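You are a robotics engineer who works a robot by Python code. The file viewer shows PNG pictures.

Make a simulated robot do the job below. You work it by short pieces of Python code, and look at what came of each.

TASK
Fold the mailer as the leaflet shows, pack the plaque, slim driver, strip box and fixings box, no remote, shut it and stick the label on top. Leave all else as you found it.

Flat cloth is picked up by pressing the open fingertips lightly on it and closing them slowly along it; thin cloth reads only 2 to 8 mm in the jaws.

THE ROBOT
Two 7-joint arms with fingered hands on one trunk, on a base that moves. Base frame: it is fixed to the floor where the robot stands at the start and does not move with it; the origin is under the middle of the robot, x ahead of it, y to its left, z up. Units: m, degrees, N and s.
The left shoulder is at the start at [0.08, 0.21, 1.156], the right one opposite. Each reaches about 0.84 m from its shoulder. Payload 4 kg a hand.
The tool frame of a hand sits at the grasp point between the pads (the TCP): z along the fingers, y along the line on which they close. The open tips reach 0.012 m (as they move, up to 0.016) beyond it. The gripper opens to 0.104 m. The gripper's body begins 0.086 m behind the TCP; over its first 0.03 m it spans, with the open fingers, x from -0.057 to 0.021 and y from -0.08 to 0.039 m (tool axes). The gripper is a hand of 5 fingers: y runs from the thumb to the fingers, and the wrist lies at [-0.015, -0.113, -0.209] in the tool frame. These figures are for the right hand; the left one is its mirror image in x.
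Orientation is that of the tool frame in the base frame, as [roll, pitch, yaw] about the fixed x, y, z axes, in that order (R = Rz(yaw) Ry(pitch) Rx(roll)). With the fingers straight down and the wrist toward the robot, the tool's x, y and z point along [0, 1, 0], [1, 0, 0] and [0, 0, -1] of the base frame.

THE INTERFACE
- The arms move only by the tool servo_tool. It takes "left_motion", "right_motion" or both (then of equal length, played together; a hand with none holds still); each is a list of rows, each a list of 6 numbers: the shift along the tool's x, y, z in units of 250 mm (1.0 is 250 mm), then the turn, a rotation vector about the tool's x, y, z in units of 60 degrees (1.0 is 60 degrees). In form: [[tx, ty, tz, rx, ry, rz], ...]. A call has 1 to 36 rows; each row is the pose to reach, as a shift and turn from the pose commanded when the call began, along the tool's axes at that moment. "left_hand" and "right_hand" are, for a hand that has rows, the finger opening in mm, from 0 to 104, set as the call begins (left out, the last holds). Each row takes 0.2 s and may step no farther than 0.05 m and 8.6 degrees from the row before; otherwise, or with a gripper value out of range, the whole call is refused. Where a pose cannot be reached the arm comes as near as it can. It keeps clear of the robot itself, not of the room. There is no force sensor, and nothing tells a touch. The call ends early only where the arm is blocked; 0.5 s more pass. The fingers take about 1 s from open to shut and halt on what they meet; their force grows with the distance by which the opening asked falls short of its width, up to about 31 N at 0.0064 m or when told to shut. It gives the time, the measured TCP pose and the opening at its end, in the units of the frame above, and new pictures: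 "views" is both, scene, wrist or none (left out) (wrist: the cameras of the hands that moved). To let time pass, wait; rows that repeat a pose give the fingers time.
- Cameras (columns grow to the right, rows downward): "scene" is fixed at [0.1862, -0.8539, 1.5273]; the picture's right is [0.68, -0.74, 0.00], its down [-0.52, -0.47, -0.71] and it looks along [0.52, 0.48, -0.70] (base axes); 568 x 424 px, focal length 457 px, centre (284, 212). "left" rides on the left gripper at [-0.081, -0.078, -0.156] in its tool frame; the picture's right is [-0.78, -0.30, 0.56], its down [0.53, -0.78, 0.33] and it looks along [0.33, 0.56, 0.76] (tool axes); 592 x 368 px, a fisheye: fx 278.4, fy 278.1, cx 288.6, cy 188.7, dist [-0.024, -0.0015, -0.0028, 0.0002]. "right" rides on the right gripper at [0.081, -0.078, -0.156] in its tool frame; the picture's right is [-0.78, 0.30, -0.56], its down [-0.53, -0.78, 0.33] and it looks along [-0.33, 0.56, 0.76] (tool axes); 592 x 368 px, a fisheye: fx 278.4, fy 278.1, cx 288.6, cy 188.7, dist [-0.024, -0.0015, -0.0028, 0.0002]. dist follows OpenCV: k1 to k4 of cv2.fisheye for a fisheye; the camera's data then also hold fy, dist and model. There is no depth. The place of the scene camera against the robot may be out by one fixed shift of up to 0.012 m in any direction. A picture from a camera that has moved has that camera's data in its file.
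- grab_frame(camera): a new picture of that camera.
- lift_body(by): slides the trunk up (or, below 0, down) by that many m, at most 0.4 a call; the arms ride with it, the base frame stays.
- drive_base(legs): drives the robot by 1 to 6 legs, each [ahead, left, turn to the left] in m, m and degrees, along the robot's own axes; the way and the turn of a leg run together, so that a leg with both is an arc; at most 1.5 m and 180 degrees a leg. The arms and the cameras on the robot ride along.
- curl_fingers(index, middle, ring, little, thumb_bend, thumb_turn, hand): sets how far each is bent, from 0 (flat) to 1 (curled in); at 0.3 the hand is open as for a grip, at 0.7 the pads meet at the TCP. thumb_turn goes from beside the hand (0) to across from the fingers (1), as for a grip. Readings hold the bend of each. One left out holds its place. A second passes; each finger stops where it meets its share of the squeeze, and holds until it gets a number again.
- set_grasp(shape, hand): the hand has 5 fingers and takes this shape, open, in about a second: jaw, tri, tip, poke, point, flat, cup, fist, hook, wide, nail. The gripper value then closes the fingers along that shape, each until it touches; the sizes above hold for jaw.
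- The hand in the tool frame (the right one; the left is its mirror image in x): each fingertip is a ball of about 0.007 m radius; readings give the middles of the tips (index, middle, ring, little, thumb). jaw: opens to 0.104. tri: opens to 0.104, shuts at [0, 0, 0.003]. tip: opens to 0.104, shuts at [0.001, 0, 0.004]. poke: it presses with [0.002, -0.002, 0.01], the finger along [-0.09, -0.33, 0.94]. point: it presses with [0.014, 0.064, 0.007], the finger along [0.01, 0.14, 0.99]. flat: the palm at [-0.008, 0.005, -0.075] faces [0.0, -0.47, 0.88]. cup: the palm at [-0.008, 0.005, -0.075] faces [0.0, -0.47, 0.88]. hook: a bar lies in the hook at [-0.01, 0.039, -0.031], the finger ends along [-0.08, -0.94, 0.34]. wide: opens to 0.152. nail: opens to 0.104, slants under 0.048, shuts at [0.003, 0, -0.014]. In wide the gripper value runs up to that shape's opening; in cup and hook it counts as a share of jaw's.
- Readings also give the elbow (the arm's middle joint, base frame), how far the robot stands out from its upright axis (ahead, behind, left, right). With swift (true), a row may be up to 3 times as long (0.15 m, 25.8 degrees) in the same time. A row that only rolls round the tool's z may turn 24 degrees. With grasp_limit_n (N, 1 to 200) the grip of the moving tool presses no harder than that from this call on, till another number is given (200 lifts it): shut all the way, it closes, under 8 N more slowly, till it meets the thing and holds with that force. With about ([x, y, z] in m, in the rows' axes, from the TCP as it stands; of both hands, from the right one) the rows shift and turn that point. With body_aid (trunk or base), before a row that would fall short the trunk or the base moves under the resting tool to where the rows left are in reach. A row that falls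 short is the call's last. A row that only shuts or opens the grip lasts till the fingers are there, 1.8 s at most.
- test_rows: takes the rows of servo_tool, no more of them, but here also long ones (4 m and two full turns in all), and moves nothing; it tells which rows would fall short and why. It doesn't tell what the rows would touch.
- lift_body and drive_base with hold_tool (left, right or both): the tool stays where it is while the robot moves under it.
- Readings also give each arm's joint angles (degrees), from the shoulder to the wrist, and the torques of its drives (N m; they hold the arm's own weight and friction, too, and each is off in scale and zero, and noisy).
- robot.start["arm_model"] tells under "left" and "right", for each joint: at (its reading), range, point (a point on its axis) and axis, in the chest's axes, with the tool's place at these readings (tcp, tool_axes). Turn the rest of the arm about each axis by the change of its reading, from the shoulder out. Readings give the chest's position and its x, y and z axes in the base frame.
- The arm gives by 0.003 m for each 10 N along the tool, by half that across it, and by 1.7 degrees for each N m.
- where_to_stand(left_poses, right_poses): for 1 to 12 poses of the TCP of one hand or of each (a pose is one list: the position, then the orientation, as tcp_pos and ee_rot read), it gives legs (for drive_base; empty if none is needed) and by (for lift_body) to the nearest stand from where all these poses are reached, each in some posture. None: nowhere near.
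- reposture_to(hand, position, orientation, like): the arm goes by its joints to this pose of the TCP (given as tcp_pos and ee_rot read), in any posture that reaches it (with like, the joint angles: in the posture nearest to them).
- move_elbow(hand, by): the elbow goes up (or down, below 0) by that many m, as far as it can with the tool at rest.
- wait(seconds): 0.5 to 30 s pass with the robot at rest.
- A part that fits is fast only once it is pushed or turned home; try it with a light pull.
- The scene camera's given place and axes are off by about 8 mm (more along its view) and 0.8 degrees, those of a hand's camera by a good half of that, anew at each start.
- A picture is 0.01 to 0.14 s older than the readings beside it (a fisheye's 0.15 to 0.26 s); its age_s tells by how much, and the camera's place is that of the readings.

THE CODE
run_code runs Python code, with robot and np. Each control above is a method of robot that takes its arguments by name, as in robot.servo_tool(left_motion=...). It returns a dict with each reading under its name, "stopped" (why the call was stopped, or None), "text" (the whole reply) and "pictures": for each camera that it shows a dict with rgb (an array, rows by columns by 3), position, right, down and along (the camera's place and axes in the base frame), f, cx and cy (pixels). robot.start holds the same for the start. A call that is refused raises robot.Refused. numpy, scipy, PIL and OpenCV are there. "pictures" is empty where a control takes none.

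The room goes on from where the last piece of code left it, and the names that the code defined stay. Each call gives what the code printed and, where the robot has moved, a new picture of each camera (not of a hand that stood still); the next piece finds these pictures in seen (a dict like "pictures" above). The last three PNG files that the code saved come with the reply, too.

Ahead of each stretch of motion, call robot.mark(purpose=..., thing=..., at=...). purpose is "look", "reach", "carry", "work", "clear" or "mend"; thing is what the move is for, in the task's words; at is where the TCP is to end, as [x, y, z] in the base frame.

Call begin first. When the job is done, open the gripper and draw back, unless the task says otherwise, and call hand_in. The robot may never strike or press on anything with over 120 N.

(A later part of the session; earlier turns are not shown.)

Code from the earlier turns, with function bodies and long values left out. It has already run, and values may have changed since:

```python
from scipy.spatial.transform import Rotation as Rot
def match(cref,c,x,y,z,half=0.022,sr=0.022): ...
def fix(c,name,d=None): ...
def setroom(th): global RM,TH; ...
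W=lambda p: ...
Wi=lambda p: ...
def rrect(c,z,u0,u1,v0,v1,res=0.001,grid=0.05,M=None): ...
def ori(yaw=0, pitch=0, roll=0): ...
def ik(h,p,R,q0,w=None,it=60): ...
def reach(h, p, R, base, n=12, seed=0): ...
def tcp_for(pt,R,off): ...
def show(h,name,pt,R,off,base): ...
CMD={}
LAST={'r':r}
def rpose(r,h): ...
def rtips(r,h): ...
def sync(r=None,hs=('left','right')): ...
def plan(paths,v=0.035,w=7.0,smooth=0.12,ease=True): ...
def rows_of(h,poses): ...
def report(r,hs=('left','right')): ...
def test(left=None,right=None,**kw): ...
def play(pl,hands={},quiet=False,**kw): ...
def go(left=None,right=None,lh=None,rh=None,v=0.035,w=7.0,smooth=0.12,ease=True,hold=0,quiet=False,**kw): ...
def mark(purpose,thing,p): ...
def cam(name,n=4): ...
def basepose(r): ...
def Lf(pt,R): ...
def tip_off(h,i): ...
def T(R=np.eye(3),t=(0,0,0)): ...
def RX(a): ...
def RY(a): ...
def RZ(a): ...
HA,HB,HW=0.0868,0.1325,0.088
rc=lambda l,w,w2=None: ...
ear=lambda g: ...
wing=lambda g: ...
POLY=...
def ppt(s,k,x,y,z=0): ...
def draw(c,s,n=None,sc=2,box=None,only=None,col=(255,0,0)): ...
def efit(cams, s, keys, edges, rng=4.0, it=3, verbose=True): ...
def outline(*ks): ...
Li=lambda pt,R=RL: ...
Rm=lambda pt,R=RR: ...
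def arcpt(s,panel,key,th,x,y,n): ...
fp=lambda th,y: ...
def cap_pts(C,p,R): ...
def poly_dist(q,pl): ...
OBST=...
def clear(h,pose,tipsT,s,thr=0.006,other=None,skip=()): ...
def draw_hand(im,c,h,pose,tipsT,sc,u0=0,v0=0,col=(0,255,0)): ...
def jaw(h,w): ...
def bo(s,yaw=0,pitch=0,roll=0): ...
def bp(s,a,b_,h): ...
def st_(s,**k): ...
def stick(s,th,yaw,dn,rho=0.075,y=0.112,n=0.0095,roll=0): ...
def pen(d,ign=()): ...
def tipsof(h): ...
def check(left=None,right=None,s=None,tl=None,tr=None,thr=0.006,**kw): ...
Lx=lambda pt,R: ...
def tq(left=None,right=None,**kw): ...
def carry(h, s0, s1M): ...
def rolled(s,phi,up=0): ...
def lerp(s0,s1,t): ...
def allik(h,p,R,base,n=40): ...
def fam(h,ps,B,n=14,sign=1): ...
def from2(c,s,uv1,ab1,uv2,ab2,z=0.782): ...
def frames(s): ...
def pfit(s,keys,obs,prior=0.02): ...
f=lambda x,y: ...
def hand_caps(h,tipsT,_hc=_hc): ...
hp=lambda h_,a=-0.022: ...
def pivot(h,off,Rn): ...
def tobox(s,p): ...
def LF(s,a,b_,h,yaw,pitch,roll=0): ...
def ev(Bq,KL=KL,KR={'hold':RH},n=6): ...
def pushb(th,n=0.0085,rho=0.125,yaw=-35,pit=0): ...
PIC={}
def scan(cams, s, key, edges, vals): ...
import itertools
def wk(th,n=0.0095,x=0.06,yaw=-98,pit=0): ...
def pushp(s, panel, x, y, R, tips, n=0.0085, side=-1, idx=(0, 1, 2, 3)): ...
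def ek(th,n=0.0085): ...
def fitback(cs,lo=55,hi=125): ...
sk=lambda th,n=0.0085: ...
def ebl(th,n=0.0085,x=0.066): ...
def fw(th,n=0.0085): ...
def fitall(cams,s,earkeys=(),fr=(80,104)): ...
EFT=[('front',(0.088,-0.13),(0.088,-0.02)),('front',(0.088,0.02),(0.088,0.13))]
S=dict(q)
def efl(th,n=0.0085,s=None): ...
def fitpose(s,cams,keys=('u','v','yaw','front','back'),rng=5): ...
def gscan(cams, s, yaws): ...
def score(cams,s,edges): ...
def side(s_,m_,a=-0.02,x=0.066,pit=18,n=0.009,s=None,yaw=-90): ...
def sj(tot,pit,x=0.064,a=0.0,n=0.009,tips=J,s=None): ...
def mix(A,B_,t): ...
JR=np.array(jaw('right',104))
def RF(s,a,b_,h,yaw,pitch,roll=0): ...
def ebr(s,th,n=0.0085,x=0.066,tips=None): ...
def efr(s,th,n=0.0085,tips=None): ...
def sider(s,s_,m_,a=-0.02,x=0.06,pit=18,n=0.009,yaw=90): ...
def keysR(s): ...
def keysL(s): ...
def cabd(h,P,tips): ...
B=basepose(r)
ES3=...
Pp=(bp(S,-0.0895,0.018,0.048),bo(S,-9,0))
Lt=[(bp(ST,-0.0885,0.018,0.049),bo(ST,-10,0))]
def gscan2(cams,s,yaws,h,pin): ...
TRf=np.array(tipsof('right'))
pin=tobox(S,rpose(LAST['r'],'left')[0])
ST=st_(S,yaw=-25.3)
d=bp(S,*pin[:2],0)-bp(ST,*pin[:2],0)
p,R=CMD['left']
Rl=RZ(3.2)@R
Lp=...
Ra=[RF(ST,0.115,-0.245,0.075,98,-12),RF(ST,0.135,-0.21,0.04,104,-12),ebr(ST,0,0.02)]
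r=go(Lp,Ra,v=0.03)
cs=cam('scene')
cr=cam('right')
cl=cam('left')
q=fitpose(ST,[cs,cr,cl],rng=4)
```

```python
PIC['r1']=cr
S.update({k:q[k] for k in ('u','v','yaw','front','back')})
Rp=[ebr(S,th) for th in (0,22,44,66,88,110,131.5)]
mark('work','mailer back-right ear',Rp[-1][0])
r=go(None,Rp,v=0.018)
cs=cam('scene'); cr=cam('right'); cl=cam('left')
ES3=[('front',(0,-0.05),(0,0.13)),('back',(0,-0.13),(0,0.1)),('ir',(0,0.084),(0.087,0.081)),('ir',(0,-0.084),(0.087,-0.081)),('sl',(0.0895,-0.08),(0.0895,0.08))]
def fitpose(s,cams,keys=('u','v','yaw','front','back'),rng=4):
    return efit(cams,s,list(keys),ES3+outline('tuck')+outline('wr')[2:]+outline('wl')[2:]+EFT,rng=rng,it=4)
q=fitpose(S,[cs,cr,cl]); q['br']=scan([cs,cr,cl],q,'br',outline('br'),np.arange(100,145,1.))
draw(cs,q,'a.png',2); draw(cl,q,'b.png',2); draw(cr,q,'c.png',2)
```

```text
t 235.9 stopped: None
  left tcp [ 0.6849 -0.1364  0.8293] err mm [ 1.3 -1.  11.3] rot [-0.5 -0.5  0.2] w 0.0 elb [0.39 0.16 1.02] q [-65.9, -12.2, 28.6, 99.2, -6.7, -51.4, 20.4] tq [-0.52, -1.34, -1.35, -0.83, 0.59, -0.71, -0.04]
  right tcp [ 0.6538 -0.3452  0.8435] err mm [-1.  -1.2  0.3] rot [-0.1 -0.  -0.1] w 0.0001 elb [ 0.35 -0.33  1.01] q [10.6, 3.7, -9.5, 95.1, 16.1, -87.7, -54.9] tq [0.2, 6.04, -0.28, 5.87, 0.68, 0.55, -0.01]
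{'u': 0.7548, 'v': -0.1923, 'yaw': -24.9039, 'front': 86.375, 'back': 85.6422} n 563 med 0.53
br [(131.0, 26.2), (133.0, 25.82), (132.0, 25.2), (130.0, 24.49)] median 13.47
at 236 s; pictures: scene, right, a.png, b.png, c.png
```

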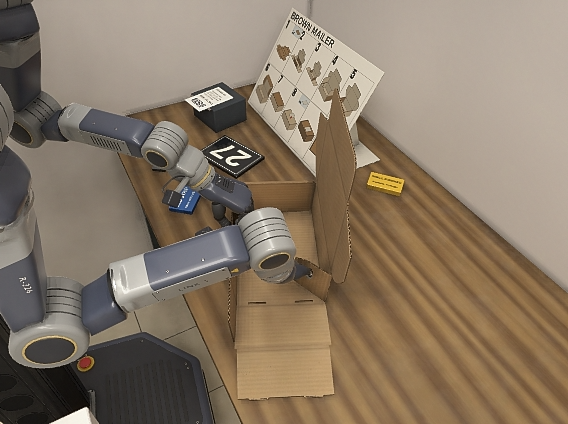

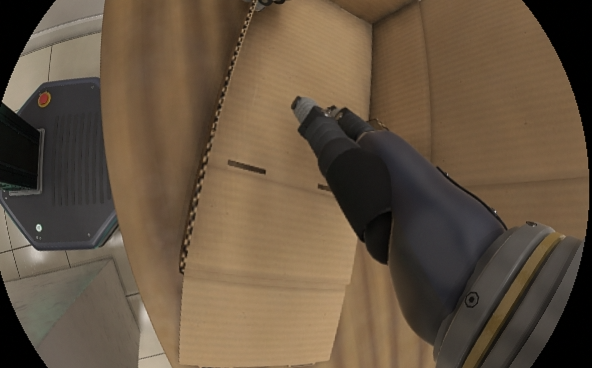

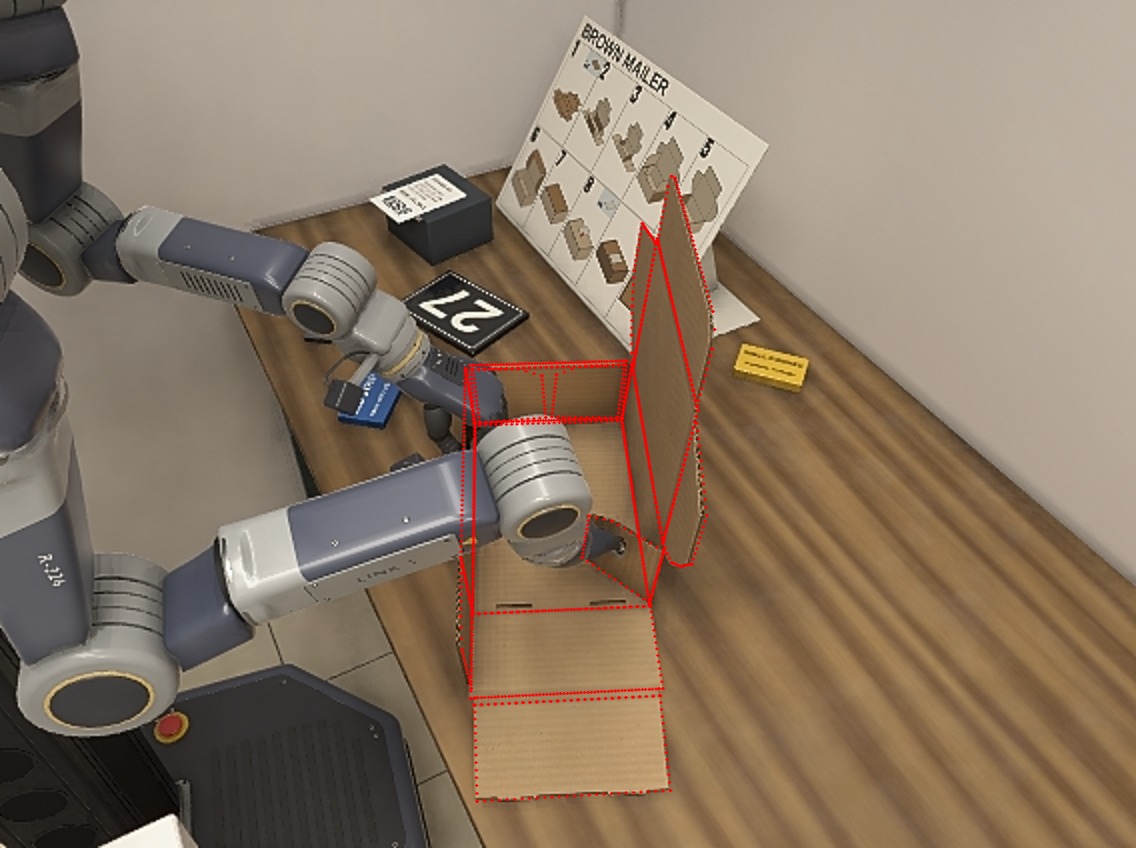

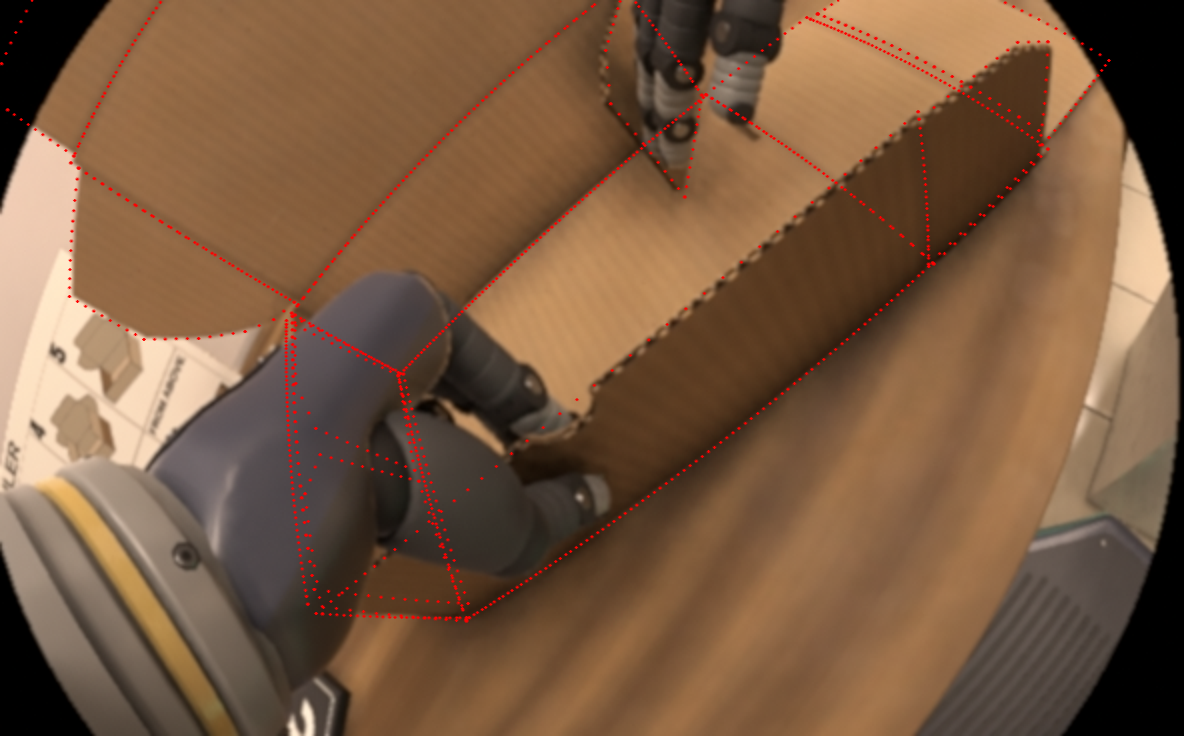

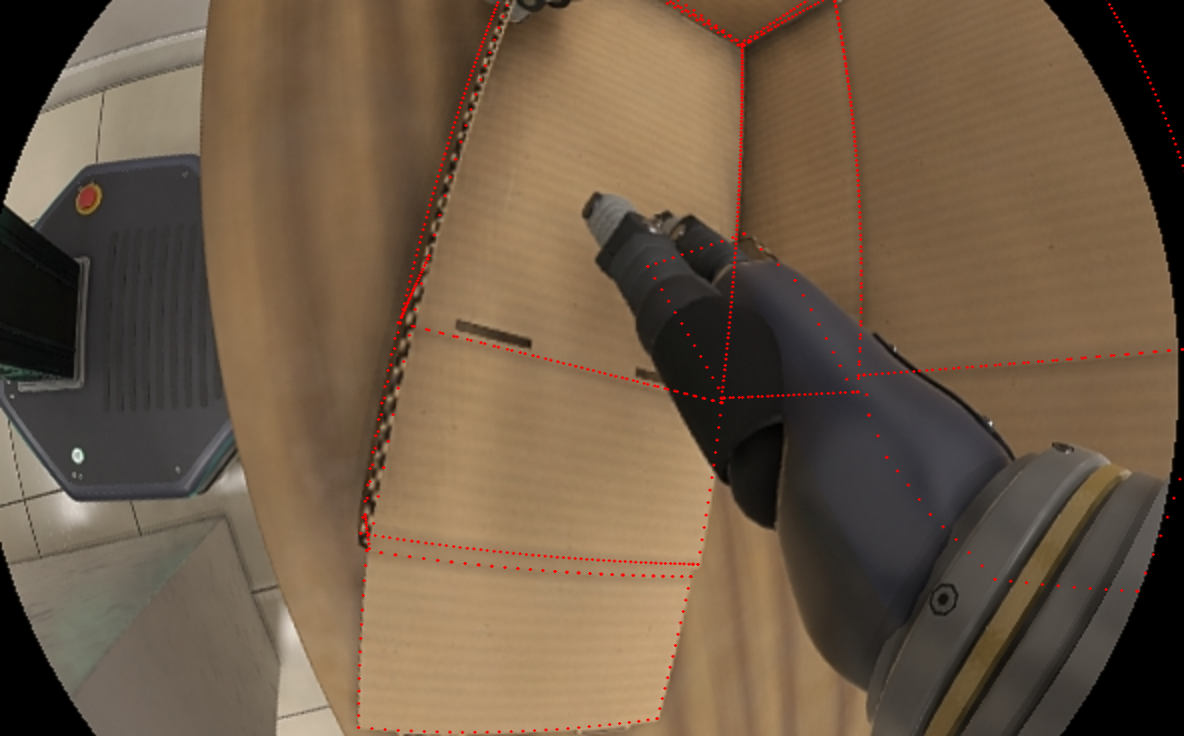

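```python
S.update({k:q[k] for k in ('u','v','yaw','front','back')}); S.update(br=87,fr=-2)
Ra=[ebr(S,108),ebr(S,85,0.013),RF(S,-0.02,-0.175,0.10,86,-13,3),RF(S,-0.13,-0.175,0.105,72,-10,10),efr(S,-2,0.028)]
check(None,Ra[2:],st_(S,br=131),thr=0.008)
Rp=[efr(S,th) for th in (-1,22,44,66,88,110,132)]
print(tq(None,Ra+Rp)[1])
for th in (0,20,40,60,80,90,100,110,120,132): print(th,clear('right',efr(S,th),TRf,st_(S,fr=th),0.012,other=('left',rpose(LAST['r'],'left'),tipsof('left'))))
pl=plan({'right':Ra}); print([ (i,clear('right',P,TRf,S,0.008)) for i,P in enumerate(pl['right']) if i>2 and clear('right',P,TRf,S,0.008)])
```

```text
right 11 {'t3-fr': (3, 8), 't1-table': (7, 10)}
11 rows: every row is in reach
right fingertips at the last pose, as now bent (base frame): [[0.422, -0.415, 0.807], [0.437, -0.43, 0.794], [0.438, -0.455, 0.795], [0.428, -0.486, 0.804], [0.383, -0.408, 0.842]]
every row is in reach
0 {'f3-fr': 2, 't3-fr': -1, 't1-table': 9, 't2-table': 9}
20 {'t2-fr': 4, 'f3-fr': 7, 't3-fr': -1, 't2-sr': 10, 't1-table': 11}
40 {'t1-fr': 4, 't2-fr': -1, 't3-fr': 11}
60 {'t1-fr': -1, 't2-fr': 0}
80 {'t0-fr': 7, 't1-fr': -1, 't2-fr': 5}
90 {'t0-fr': 4, 't1-fr': -1, 't2-fr': 7, 't2-br': 12}
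100 {'t0-fr': 0, 't1-fr': -1, 't2-fr': 10, 't2-br': 4}
110 {'t0-fr': -1, 't1-fr': 2, 't2-br': 4, 't3-br': 11}
120 {'tt-front': 8, 't0-fr': -1, 't1-fr': 7, 'tt-fr': 5}
132 {'tt-front': 0, 'f0-fr': 10, 't0-fr': -1, 't1-fr': 11, 'tt-fr': -5}
[(3, {'t1-br': 5}), (11, {'t3-fr': 3}), (13, {'t1-table': 7, 't2-table': 8})]
at 236 s; pictures: scene
```

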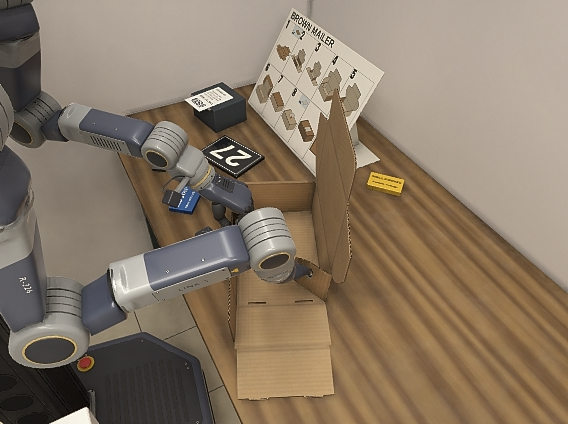

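```python
res=[]
for yaw,pit,roll,h in itertools.product((86,92,98),(-16,-24,-30),(-8,-15,-22),(0.058,0.066)):
    m=99
    for th in (115,132):
        s2=st_(S,fr=th); P=pushp(s2,'fr',0.058,-h,bo(S,yaw,pit,roll),TRf)
        for k,v_ in clear('right',P,TRf,s2,0.02).items():
            if not (k.endswith('-fr') and k[:2] in('t0','t1','f0','t2')): m=min(m,v_)
    res.append((m,yaw,pit,roll,h))
res.sort(key=lambda t:-t[0]); print(res[:10])
```

```text
[(11, 98, -24, -8, 0.066), (11, 98, -30, -8, 0.066), (10, 92, -30, -8, 0.066), (10, 98, -16, -8, 0.066), (8, 86, -30, -8, 0.066), (8, 92, -24, -8, 0.066), (7, 98, -16, -15, 0.066), (6, 86, -24, -8, 0.066), (6, 92, -16, -8, 0.066), (6, 98, -16, -15, 0.058)]
at 236 s; pictures: none, as the robot has not moved
```

```python
print(OBST); print(POLY); print(TRf); print(JR)
cs=cam('scene'); cr=cam('right'); cl=cam('left')
draw(cs,st_(S,br=131),'a.png',2); draw(cr,st_(S,br=131),'b.png',2); draw(cl,st_(S,br=131),'c.png',2)
```

```text
{'table': ((0.538, -0.765, 0.75), (1.23, 0.48, 0.78)), 'cab': ((-1, -1.5, 0), (0.355, -0.43, 0.945)), 'strip': ((0.59, 0, 0.78), (0.69, 0.115, 0.8)), 'leaf': ((0.96, -0.04, 0.78), (1.16, 0.4, 1.08)), 'plaque': ((0.73, 0.07, 0.78), (0.885, 0.255, 0.792))}
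{'floor': [(-0.0868, -0.1325), (0.0868, -0.1325), (0.0868, 0.1325), (-0.0868, 0.1325)], 'front': [(0, -0.13), (0.088, -0.13), (0.088, 0.13), (0, 0.13)], 'back': [(0, -0.13), (0.0875, -0.13), (0.0875, 0.13), (0, 0.13)], 'fl': [(0, 0.002), (0.0835, 0.002), (0.0835, 0.068), (0.058, 0.081), (0, 0.085)], 'fr': [(0, -0.002), (0.0835, -0.002), (0.0835, -0.068), (0.058, -0.081), (0, -0.085)], 'bl': [(0, -0.002), (0.0835, -0.002), (0.0835, -0.068), (0.058, -0.081), (0, -0.085)], 'br': [(0, 0.002), (0.0835, 0.002), (0.0835, 0.068), (0.058, 0.081), (0, 0.085)], 'lid': [(0, -0.1225), (0.1695, -0.1225), (0.1695, 0.1225), (0, 0.1225)], 'tuck': [(0, -0.118), (0.06, -0.118), (0.074, -0.112), (0.08, -0.098), (0.08, 0.098), (0.074, 0.112), (0.06, 0.118), (0, 0.118)], 'wl': [(0, -0.003), (0.018, -0.007), (0.036, -0.018), (0.058, -0.042), (0.08, -0.075), (0.08, -0.136), (0, -0.163)], 'wr': [(0, 0.003), (0.018, 0.007), (0.036, 0.018), (0.058, 0.042), (0.08, 0.075), (0.08, 0.136), (0, 0.163)], 'sl': [(0, -0.0875), (0.0895, -0.0875), (0.0895, 0.0875), (0, 0.0875)], 'sr': [(0, -0.0875), (0.0895, -0.0875), (0.0895, 0.0875), (0, 0.0875)], 'ml': [(0, -0.084), (0.007, -0.084), (0.007, 0.084), (0, 0.084)], 'mr': [(0, -0.084), (0.007, -0.084), (0.007, 0.084), (0, 0.084)], 'il': [(0, -0.084), (0.087, -0.081), (0.087, 0.081), (0, 0.084)], 'ir': [(0, -0.084), (0.087, -0.081), (0.087, 0.081), (0, 0.084)]}
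[[ 0.0121  0.0963 -0.0252]
 [-0.0117  0.1058 -0.0192]
 [-0.0326  0.0985 -0.0241]
 [-0.0554  0.0748 -0.0354]
 [ 0.0414  0.0561 -0.0465]]
[[ 0.006   0.059   0.0035]
 [-0.011   0.059   0.004 ]
 [-0.028   0.06    0.    ]
 [-0.042   0.06   -0.014 ]
 [ 0.     -0.06    0.002 ]]
at 236 s; pictures: a.png, b.png, c.png
```

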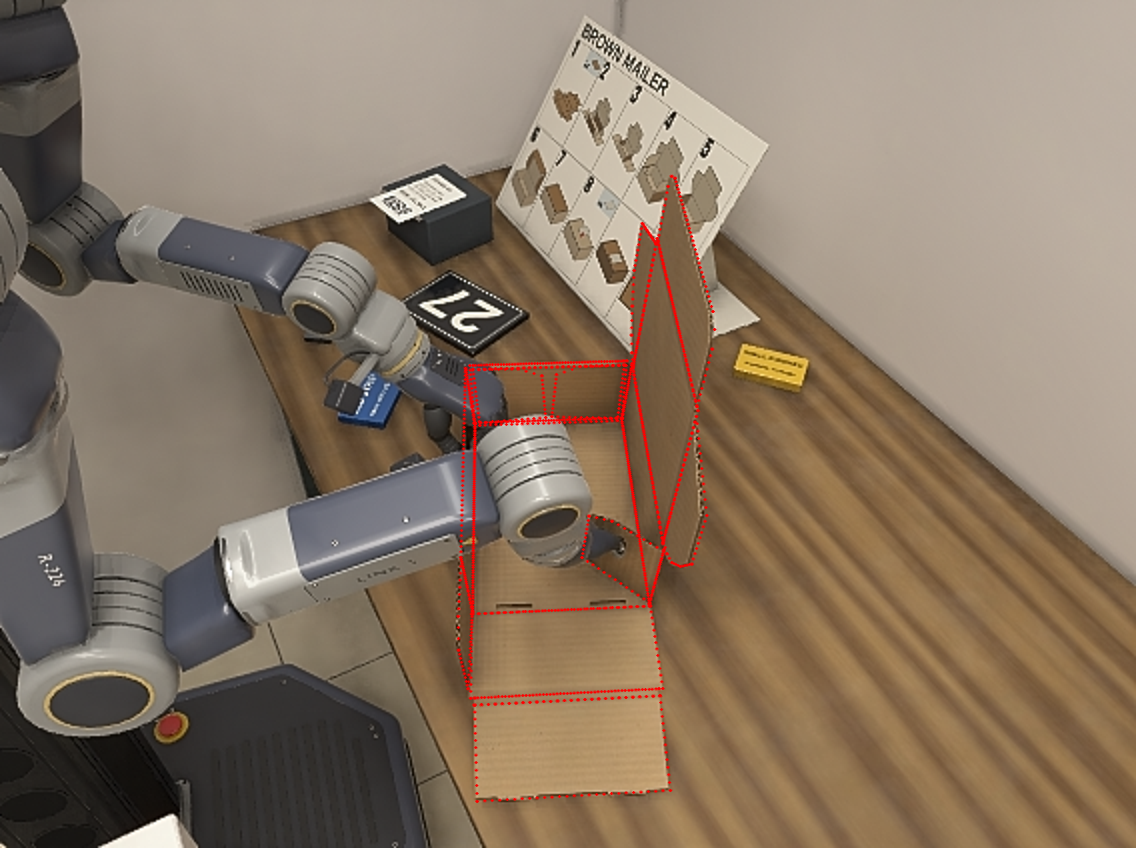

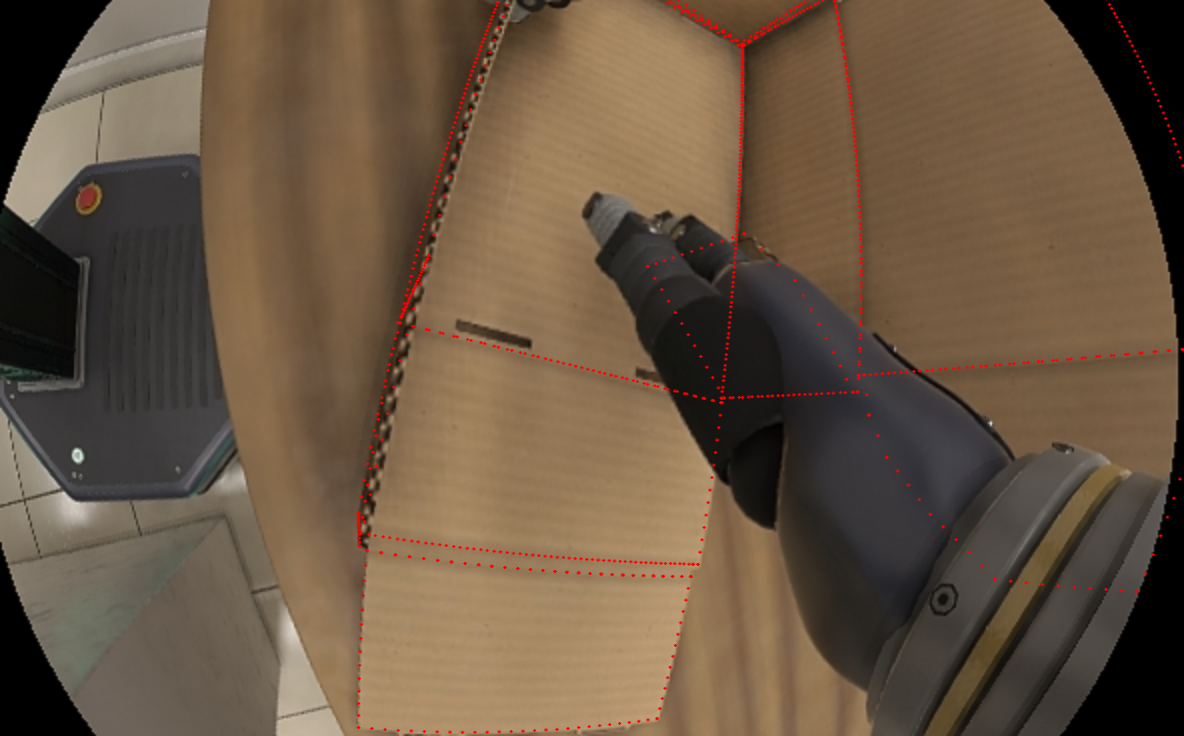

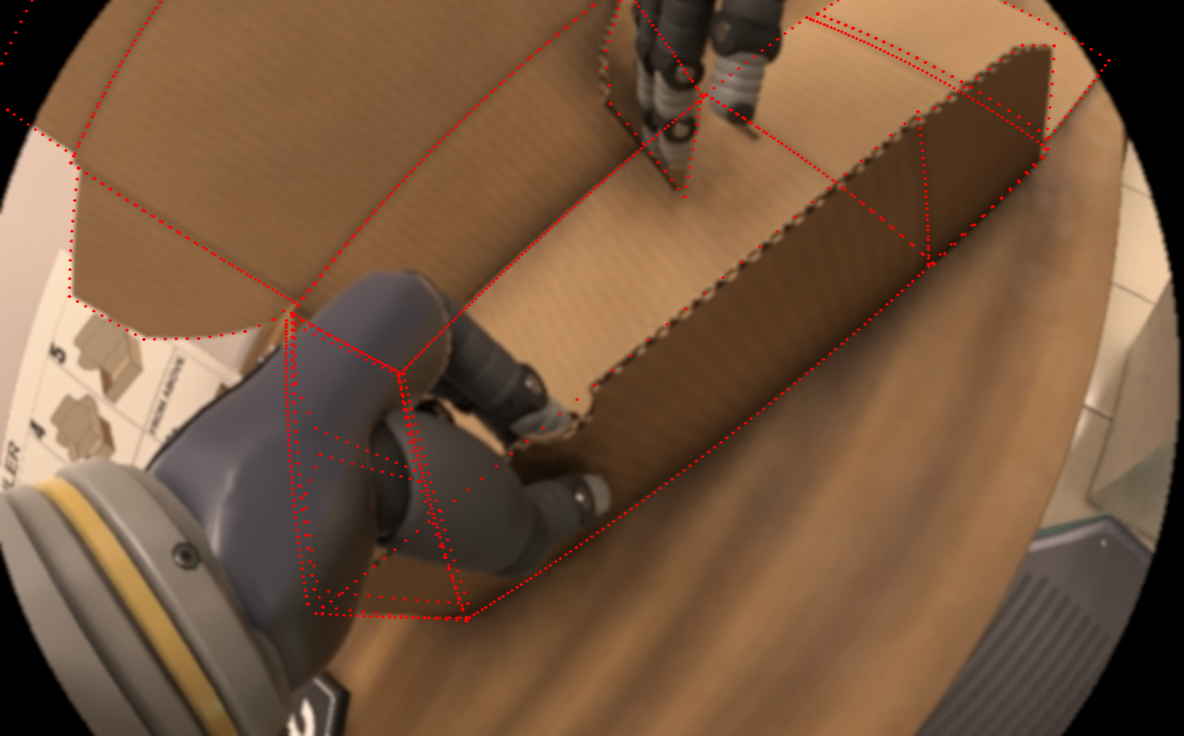

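```python
def efr(s,th,n=0.0085,tips=None): 
    yaw=np.interp(th,[0,45,90,115,132],[64,70,86,96,98]); h=np.interp(th,[0,45,90,115,132],[0.024,0.026,0.050,0.062,0.066]); roll=np.interp(th,[0,30,80,115],[15,12,-3,-8])
    return pushp(st_(s,fr=th),'fr',np.interp(th,[60,100],[0.066,0.058]),-h,bo(s,yaw,np.interp(th,[60,115],[-10,-24]),roll),TRf if tips is None else tips,n)
TL=tipsof('left')
for th in (-2,22,44,66,80,88,100,110,120,132):
    P=efr(S,th); print(th,tobox(S,P[0]).round(3),clear('right',P,TRf,st_(S,fr=th),0.008,other=('left',CMD['left'],TL)),round(cabd('right',P,TRf),3))
Ra=[ebr(S,108),ebr(S,85,0.013),RF(S,-0.02,-0.18,0.105,86,-13,3),RF(S,-0.135,-0.18,0.11,72,-10,10),efr(S,-2,0.034)]
Rp=[efr(S,th) for th in (-1,22,44,66,88,110,132)]
check(right=Ra,s=S,tr=TRf,thr=0.008)
print(tq(right=Ra+Rp)[:2])
```

```text
-2 [-0.187 -0.242  0.017] {'f3-fr': 1, 't3-fr': -1} 0.086
22 [-0.154 -0.252  0.019] {'t2-fr': 3, 't3-fr': -1} 0.096
44 [-0.113 -0.269  0.026] {'t1-fr': 3, 't2-fr': -1} 0.1
66 [-0.075 -0.263  0.041] {'t1-fr': -1, 't2-fr': 1} 0.121
80 [-0.058 -0.253  0.055] {'t0-fr': 8, 't1-fr': -1, 't2-fr': 4} 0.14
88 [-0.051 -0.246  0.063] {'t0-fr': 5, 't1-fr': -1, 't2-fr': 5} 0.154
100 [-0.039 -0.233  0.073] {'t0-fr': 2, 't1-fr': -1, 't2-fr': 8, 't2-br': 5} 0.172
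110 [-0.028 -0.22   0.081] {'t0-fr': -1, 't1-fr': -1, 't2-br': 7, 't3-br': 3} 0.189
120 [-0.02  -0.208  0.085] {'t0-fr': -1, 't1-fr': 3} 0.202
132 [-0.02  -0.194  0.087] {'t0-fr': -1, 't1-fr': 7} 0.21
right 14 {'f1-br': (-9, 1), 'f2-br': (-4, 0), 't2-br': (-8, 1), 'f3-br': (4, 0), 't3-br': (-7, 0), 't1-br': (-7, 1), 't0-br': (2, 2), 't1-table': (7, 13), 't2-table': (7, 13)}
14 rows: every row is in reach
right fingertips at the last pose, as now bent (base frame): [[0.418, -0.411, 0.807], [0.433, -0.426, 0.794], [0.433, -0.45, 0.794], [0.424, -0.482, 0.804], [0.378, -0.403, 0.842]]
(22, 'every row is in reach')
at 236 s; pictures: scene
```

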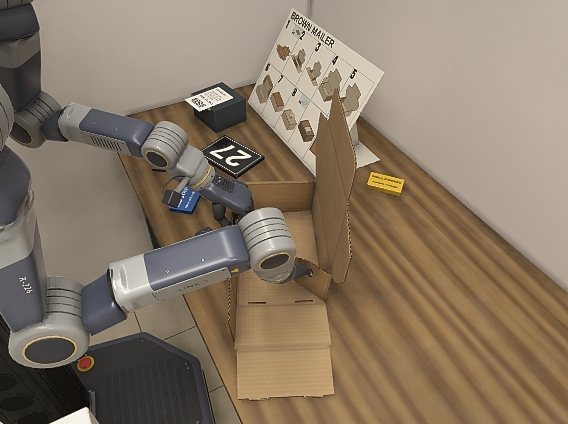

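```python
mark('reach','front right ear of the mailer',Ra[-1][0])
r=go(right=Ra,v=0.04,views='both')
cs=cam('scene'); cr=cam('right'); cl=cam('left')
draw(cs,S,'a.png',2); draw(cr,S,'b.png',2); draw(cl,S,'c.png',2)
scan([cs,cl],S,'br',outline('br')[:4],np.arange(70,110,1.0))
```

```text
t 239.5 stopped: None
  left tcp [ 0.6848 -0.1364  0.8292] err mm [ 1.2 -1.  11.2] rot [-0.6 -0.6  0.2] w 0.0 elb [0.39 0.16 1.02] q [-65.9, -12.2, 28.6, 99.2, -6.7, -51.4, 20.4] tq [-0.57, -1.39, -1.39, -0.88, 0.63, -0.79, -0.04]
  right tcp [ 0.4576 -0.3215  0.7956] err mm [-2.9 -0.3 -1.3] rot [-0.  -0.1 -0.2] w 0.0001 elb [ 0.21 -0.24  1.06] q [24.5, -27.9, 5.6, 105.2, 32.1, -86.9, -79.5] tq [0.66, -1.39, -0.2, 5.49, 0.82, -0.23, -0.04]
br [(93.0, 19.64), (92.0, 19.63), (91.0, 17.4), (95.0, 17.26)] median 10.03
at 240 s; pictures: scene, right, a.png, b.png, c.png
```

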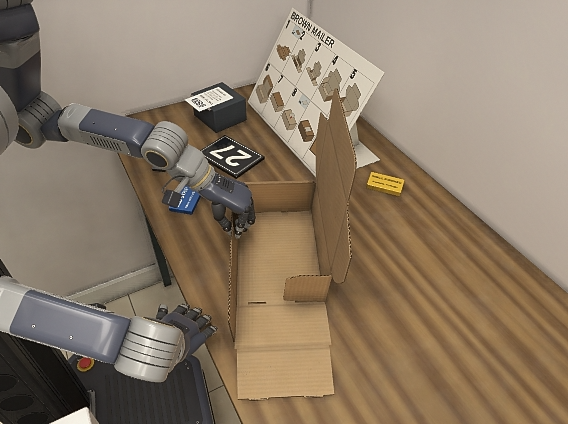

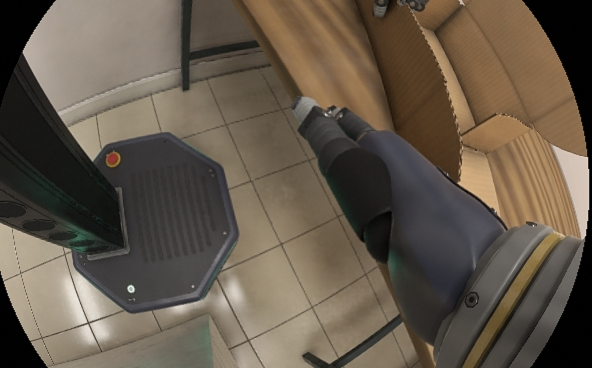

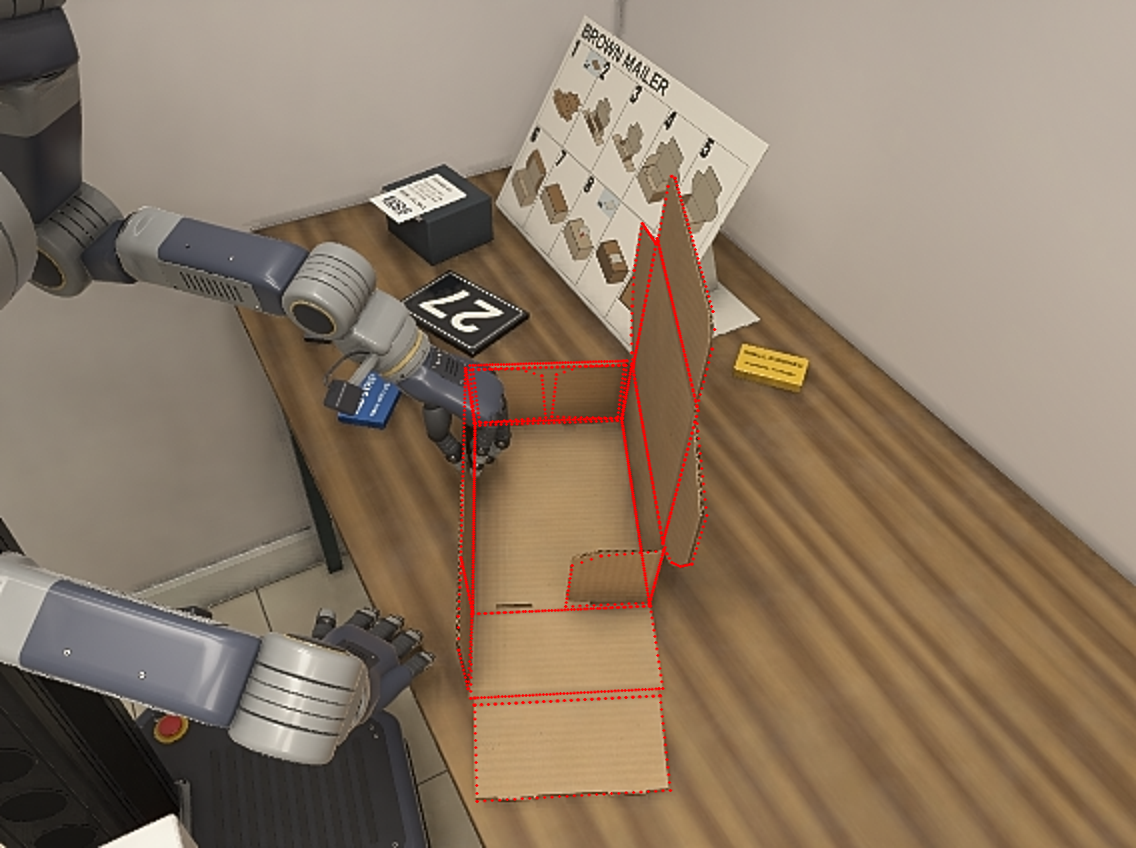

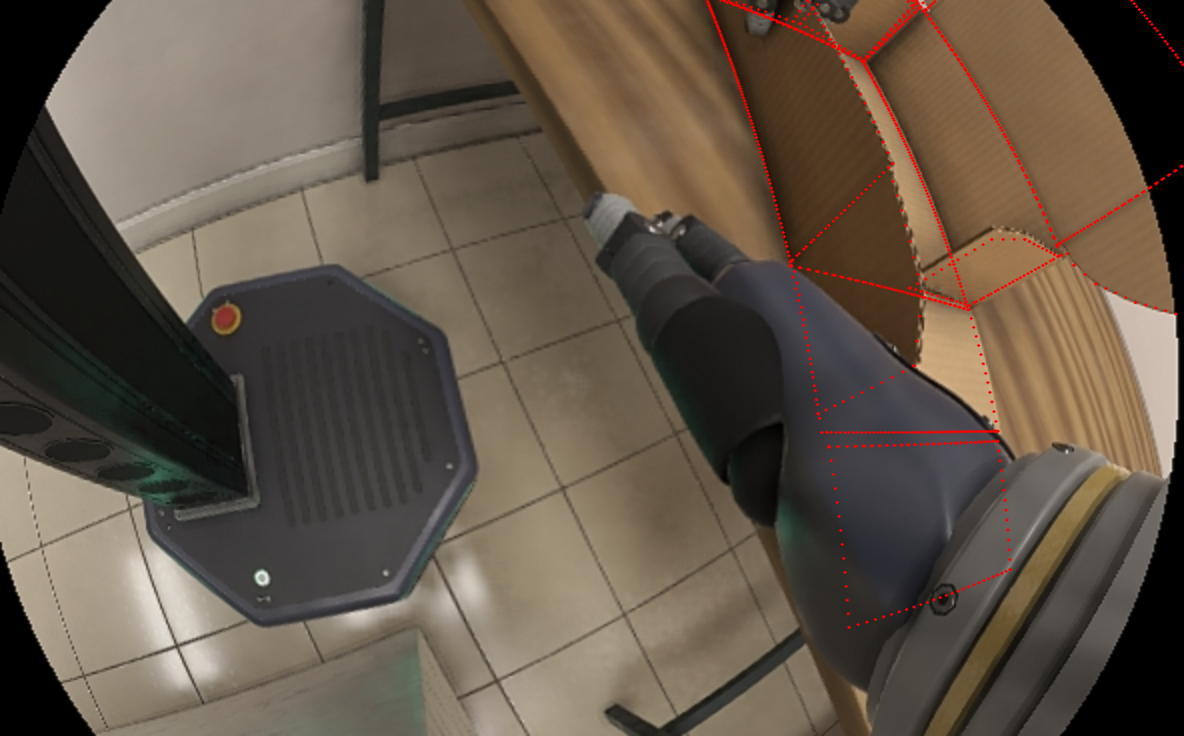

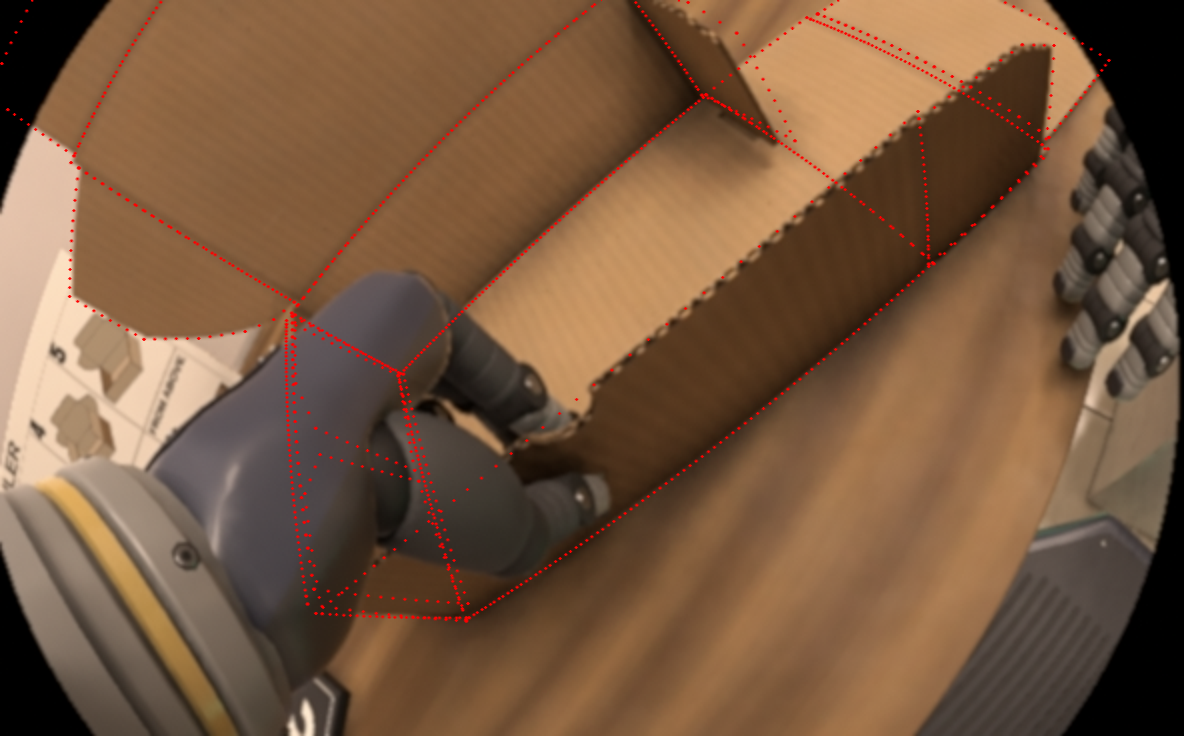

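```python
S['br']=92.5
Rp=[efr(S,th) for th in (-1,22,44,66,88,110,128.5)]
mark('work','front right ear of the mailer',Rp[-1][0])
r=go(right=Rp,v=0.035,views='both')
cs=cam('scene'); cr=cam('right'); cl=cam('left')
a_=scan([cs,cl,cr],S,'fr',outline('fr')[:4],np.arange(100,140,1.0))
s2=st_(S,fr=a_)
draw(cs,s2,'a.png',2); draw(cr,s2,'b.png',2); draw(cl,s2,'c.png',2)
```

```text
t 242.0 stopped: None
  left tcp [ 0.6848 -0.1364  0.8291] err mm [ 1.2 -1.  11.1] rot [-0.5 -0.5  0.2] w 0.0 elb [0.39 0.16 1.03] q [-65.9, -12.2, 28.6, 99.3, -6.7, -51.4, 20.5] tq [-0.45, -1.16, -1.17, -1.02, 0.57, -0.6, -0.07]
  right tcp [ 0.6526 -0.3639  0.8684] err mm [-1.3 -0.2 -0. ] rot [-0.1 -0.3 -0.3] w 0.096 elb [ 0.35 -0.33  1.01] q [6.2, 3.9, -6.7, 100.5, 12.2, -94.2, -80.9] tq [0.59, 4.57, -0.05, 5.68, 0.73, 0.32, 0.01]
fr [(128.0, 23.9), (127.0, 23.32), (129.0, 22.24), (126.0, 21.78)] median 13.23
at 242 s; pictures: scene, right, a.png, b.png, c.png
```

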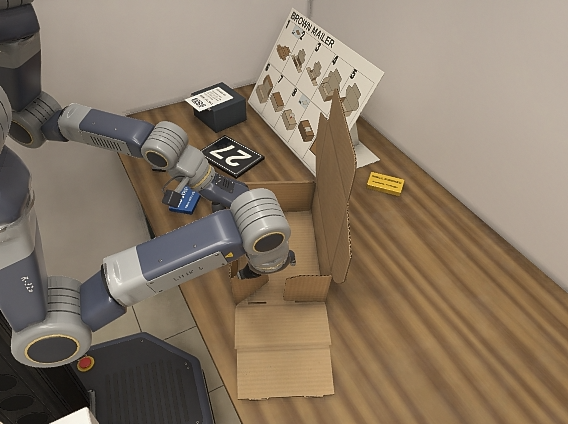

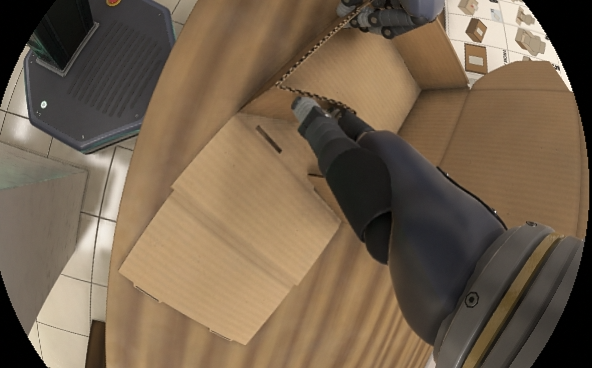

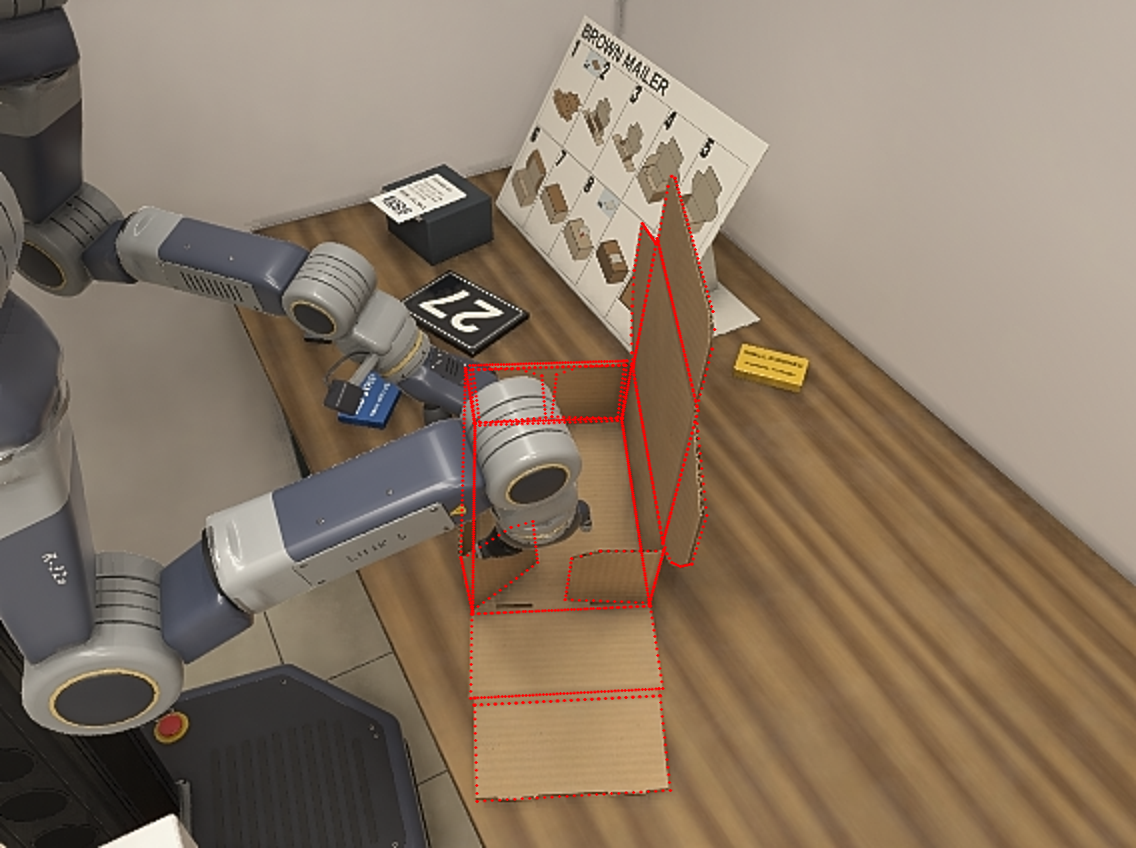

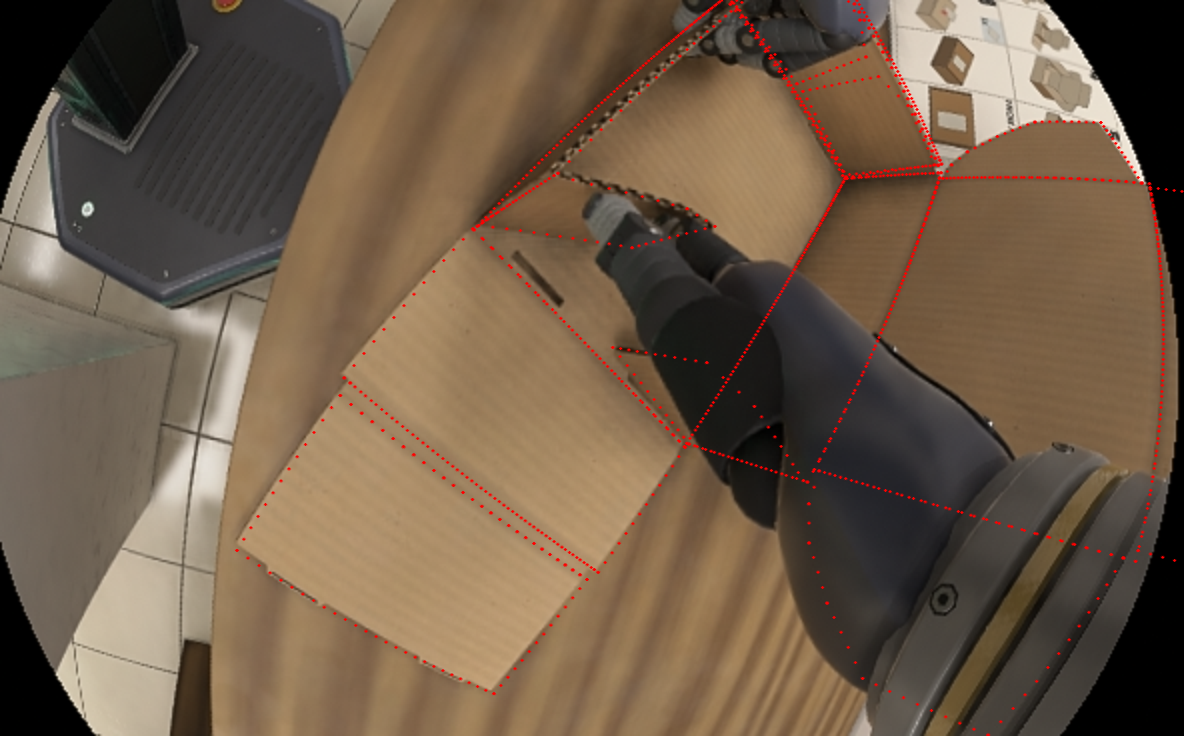

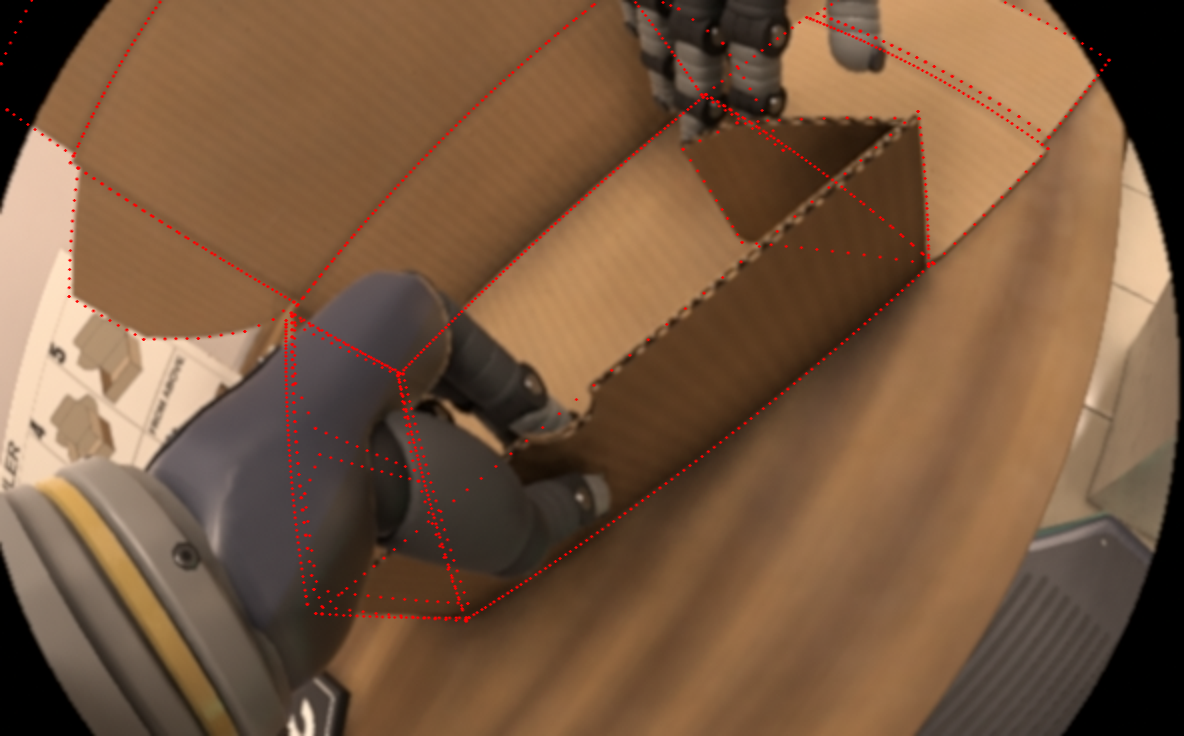

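```python
S['fr']=88
for yaw in (90,100,110):
  for pit in (2,10):
    for b_ in (-0.335,-0.29):
        P=RF(S,-0.03,b_,0.010,yaw,pit)
        x=reach('right',P[0],P[1],B,n=4)
        print(yaw,pit,b_,P[0].round(3),'cab',round(cabd('right',P,TRf),3),clear('right',P,TRf,None,0.012),[(round(y[0]),y[2].round(2)) for y in x[:1]])
```

```text
90 2 -0.335 [ 0.532 -0.574  0.769] cab 0.037 {'t0-table': 10, 't1-table': 5, 't2-table': 9} [(20, array([ 0.32, -0.46,  1.04]))]
90 2 -0.29 [ 0.551 -0.533  0.769] cab 0.056 {'t0-table': 10, 't1-table': 5, 't2-table': 9} [(19, array([ 0.32, -0.43,  1.03]))]
90 10 -0.335 [ 0.533 -0.57   0.755] cab 0.03 {'t0-table': 9, 't1-table': 5, 't2-table': 8} [(21, array([ 0.33, -0.48,  1.05]))]
90 10 -0.29 [ 0.552 -0.529  0.755] cab 0.049 {'t0-table': 9, 't1-table': 5, 't2-table': 8} [(22, array([ 0.33, -0.45,  1.04]))]
100 2 -0.335 [ 0.548 -0.582  0.769] cab 0.064 {'t0-table': 10, 't1-table': 5, 't2-table': 9} [(21, array([ 0.34, -0.49,  1.06]))]
100 2 -0.29 [ 0.567 -0.541  0.769] cab 0.083 {'t0-table': 10, 't1-table': 5, 't2-table': 9} [(22, array([ 0.33, -0.47,  1.05]))]
100 10 -0.335 [ 0.549 -0.578  0.755] cab 0.059 {'t0-table': 9, 't1-table': 5, 't2-table': 8} [(21, array([ 0.36, -0.51,  1.07]))]
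100 10 -0.29 [ 0.568 -0.537  0.755] cab 0.078 {'t0-table': 9, 't1-table': 5, 't2-table': 8} [(21, array([ 0.35, -0.48,  1.06]))]
110 2 -0.335 [ 0.566 -0.587  0.769] cab 0.095 {'t0-table': 10, 't1-table': 5, 't2-table': 9} [(21, array([ 0.37, -0.51,  1.08]))]
110 2 -0.29 [ 0.585 -0.546  0.769] cab 0.114 {'t0-table': 10, 't1-table': 5, 't2-table': 9} [(22, array([ 0.36, -0.49,  1.06]))]
110 10 -0.335 [ 0.566 -0.583  0.755] cab 0.093 {'t0-table': 9, 't1-table': 5, 't2-table': 8} [(10, array([ 0.41, -0.53,  1.1 ]))]
110 10 -0.29 [ 0.585 -0.542  0.755] cab 0.112 {'t0-table': 9, 't1-table': 5, 't2-table': 8} [(21, array([ 0.39, -0.51,  1.08]))]
at 242 s; pictures: none, as the robot has not moved
```

```python
Lpress=CMD['left']; Lact=(rpose(LAST['r'],'left')[0],CMD['left'][1])
def tipM(s,tilt,roll): return frames(s)['floor']@T(np.eye(3),(HA,HB,0))@T(RY(tilt)@RX(-roll))@T(np.eye(3),(-HA,-HB,0))
def carryP(P,s0,M1):
    M=M1@np.linalg.inv(frames(s0)['floor']); return (M[:3,:3]@P[0]+M[:3,3],M[:3,:3]@P[1])
Lt=lambda f: carryP(Lact,S,tipM(S,8*f,4*f))
print(Lt(1)[0]-Lact[0], (tipM(S,8,4)@[-0.025,-0.316,0,1])[:3])
Ra=[efr(S,105),efr(S,84,0.014),RF(S,-0.03,-0.27,0.075,100,-4),RF(S,-0.025,-0.345,0.05,103,6),RF(S,-0.025,-0.34,0.011,103,8)]
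La=[Lpress,Lpress,Lpress,Lt(0.3),Lt(1)]
check(left=La,right=Ra,s=S,tr=TRf,thr=0.008)
```

```text
[ 0.0099 -0.0007  0.0313] [ 0.6045 -0.4697  0.8285]
left 11 {'t0-front': (-4, 0), 't1-front': (-4, 0), 't2-front': (-3, 0), 't3-front': (1, 0), 'tt-front': (-9, 9), 'thumb-front': (8, 8)}
right 11 {'f0-fr': (1, 0), 't0-fr': (-4, 0), 'f1-fr': (1, 0), 't1-fr': (-7, 1), 't2-br': (7, 1), 't3-br': (4, 0), 't2-fr': (-6, 1), 't1-table': (6, 10)}
11 rows: every row is in reach
left fingertips at the last pose, as now bent (base frame): [[0.607, -0.362, 0.858], [0.618, -0.352, 0.859], [0.631, -0.339, 0.86], [0.646, -0.331, 0.87], [0.604, -0.35, 0.861]]
right fingertips at the last pose, as now bent (base frame): [[0.368, -0.653, 0.796], [0.394, -0.655, 0.793], [0.408, -0.674, 0.796], [0.414, -0.705, 0.805], [0.322, -0.673, 0.813]]
at 242 s; pictures: scene
```

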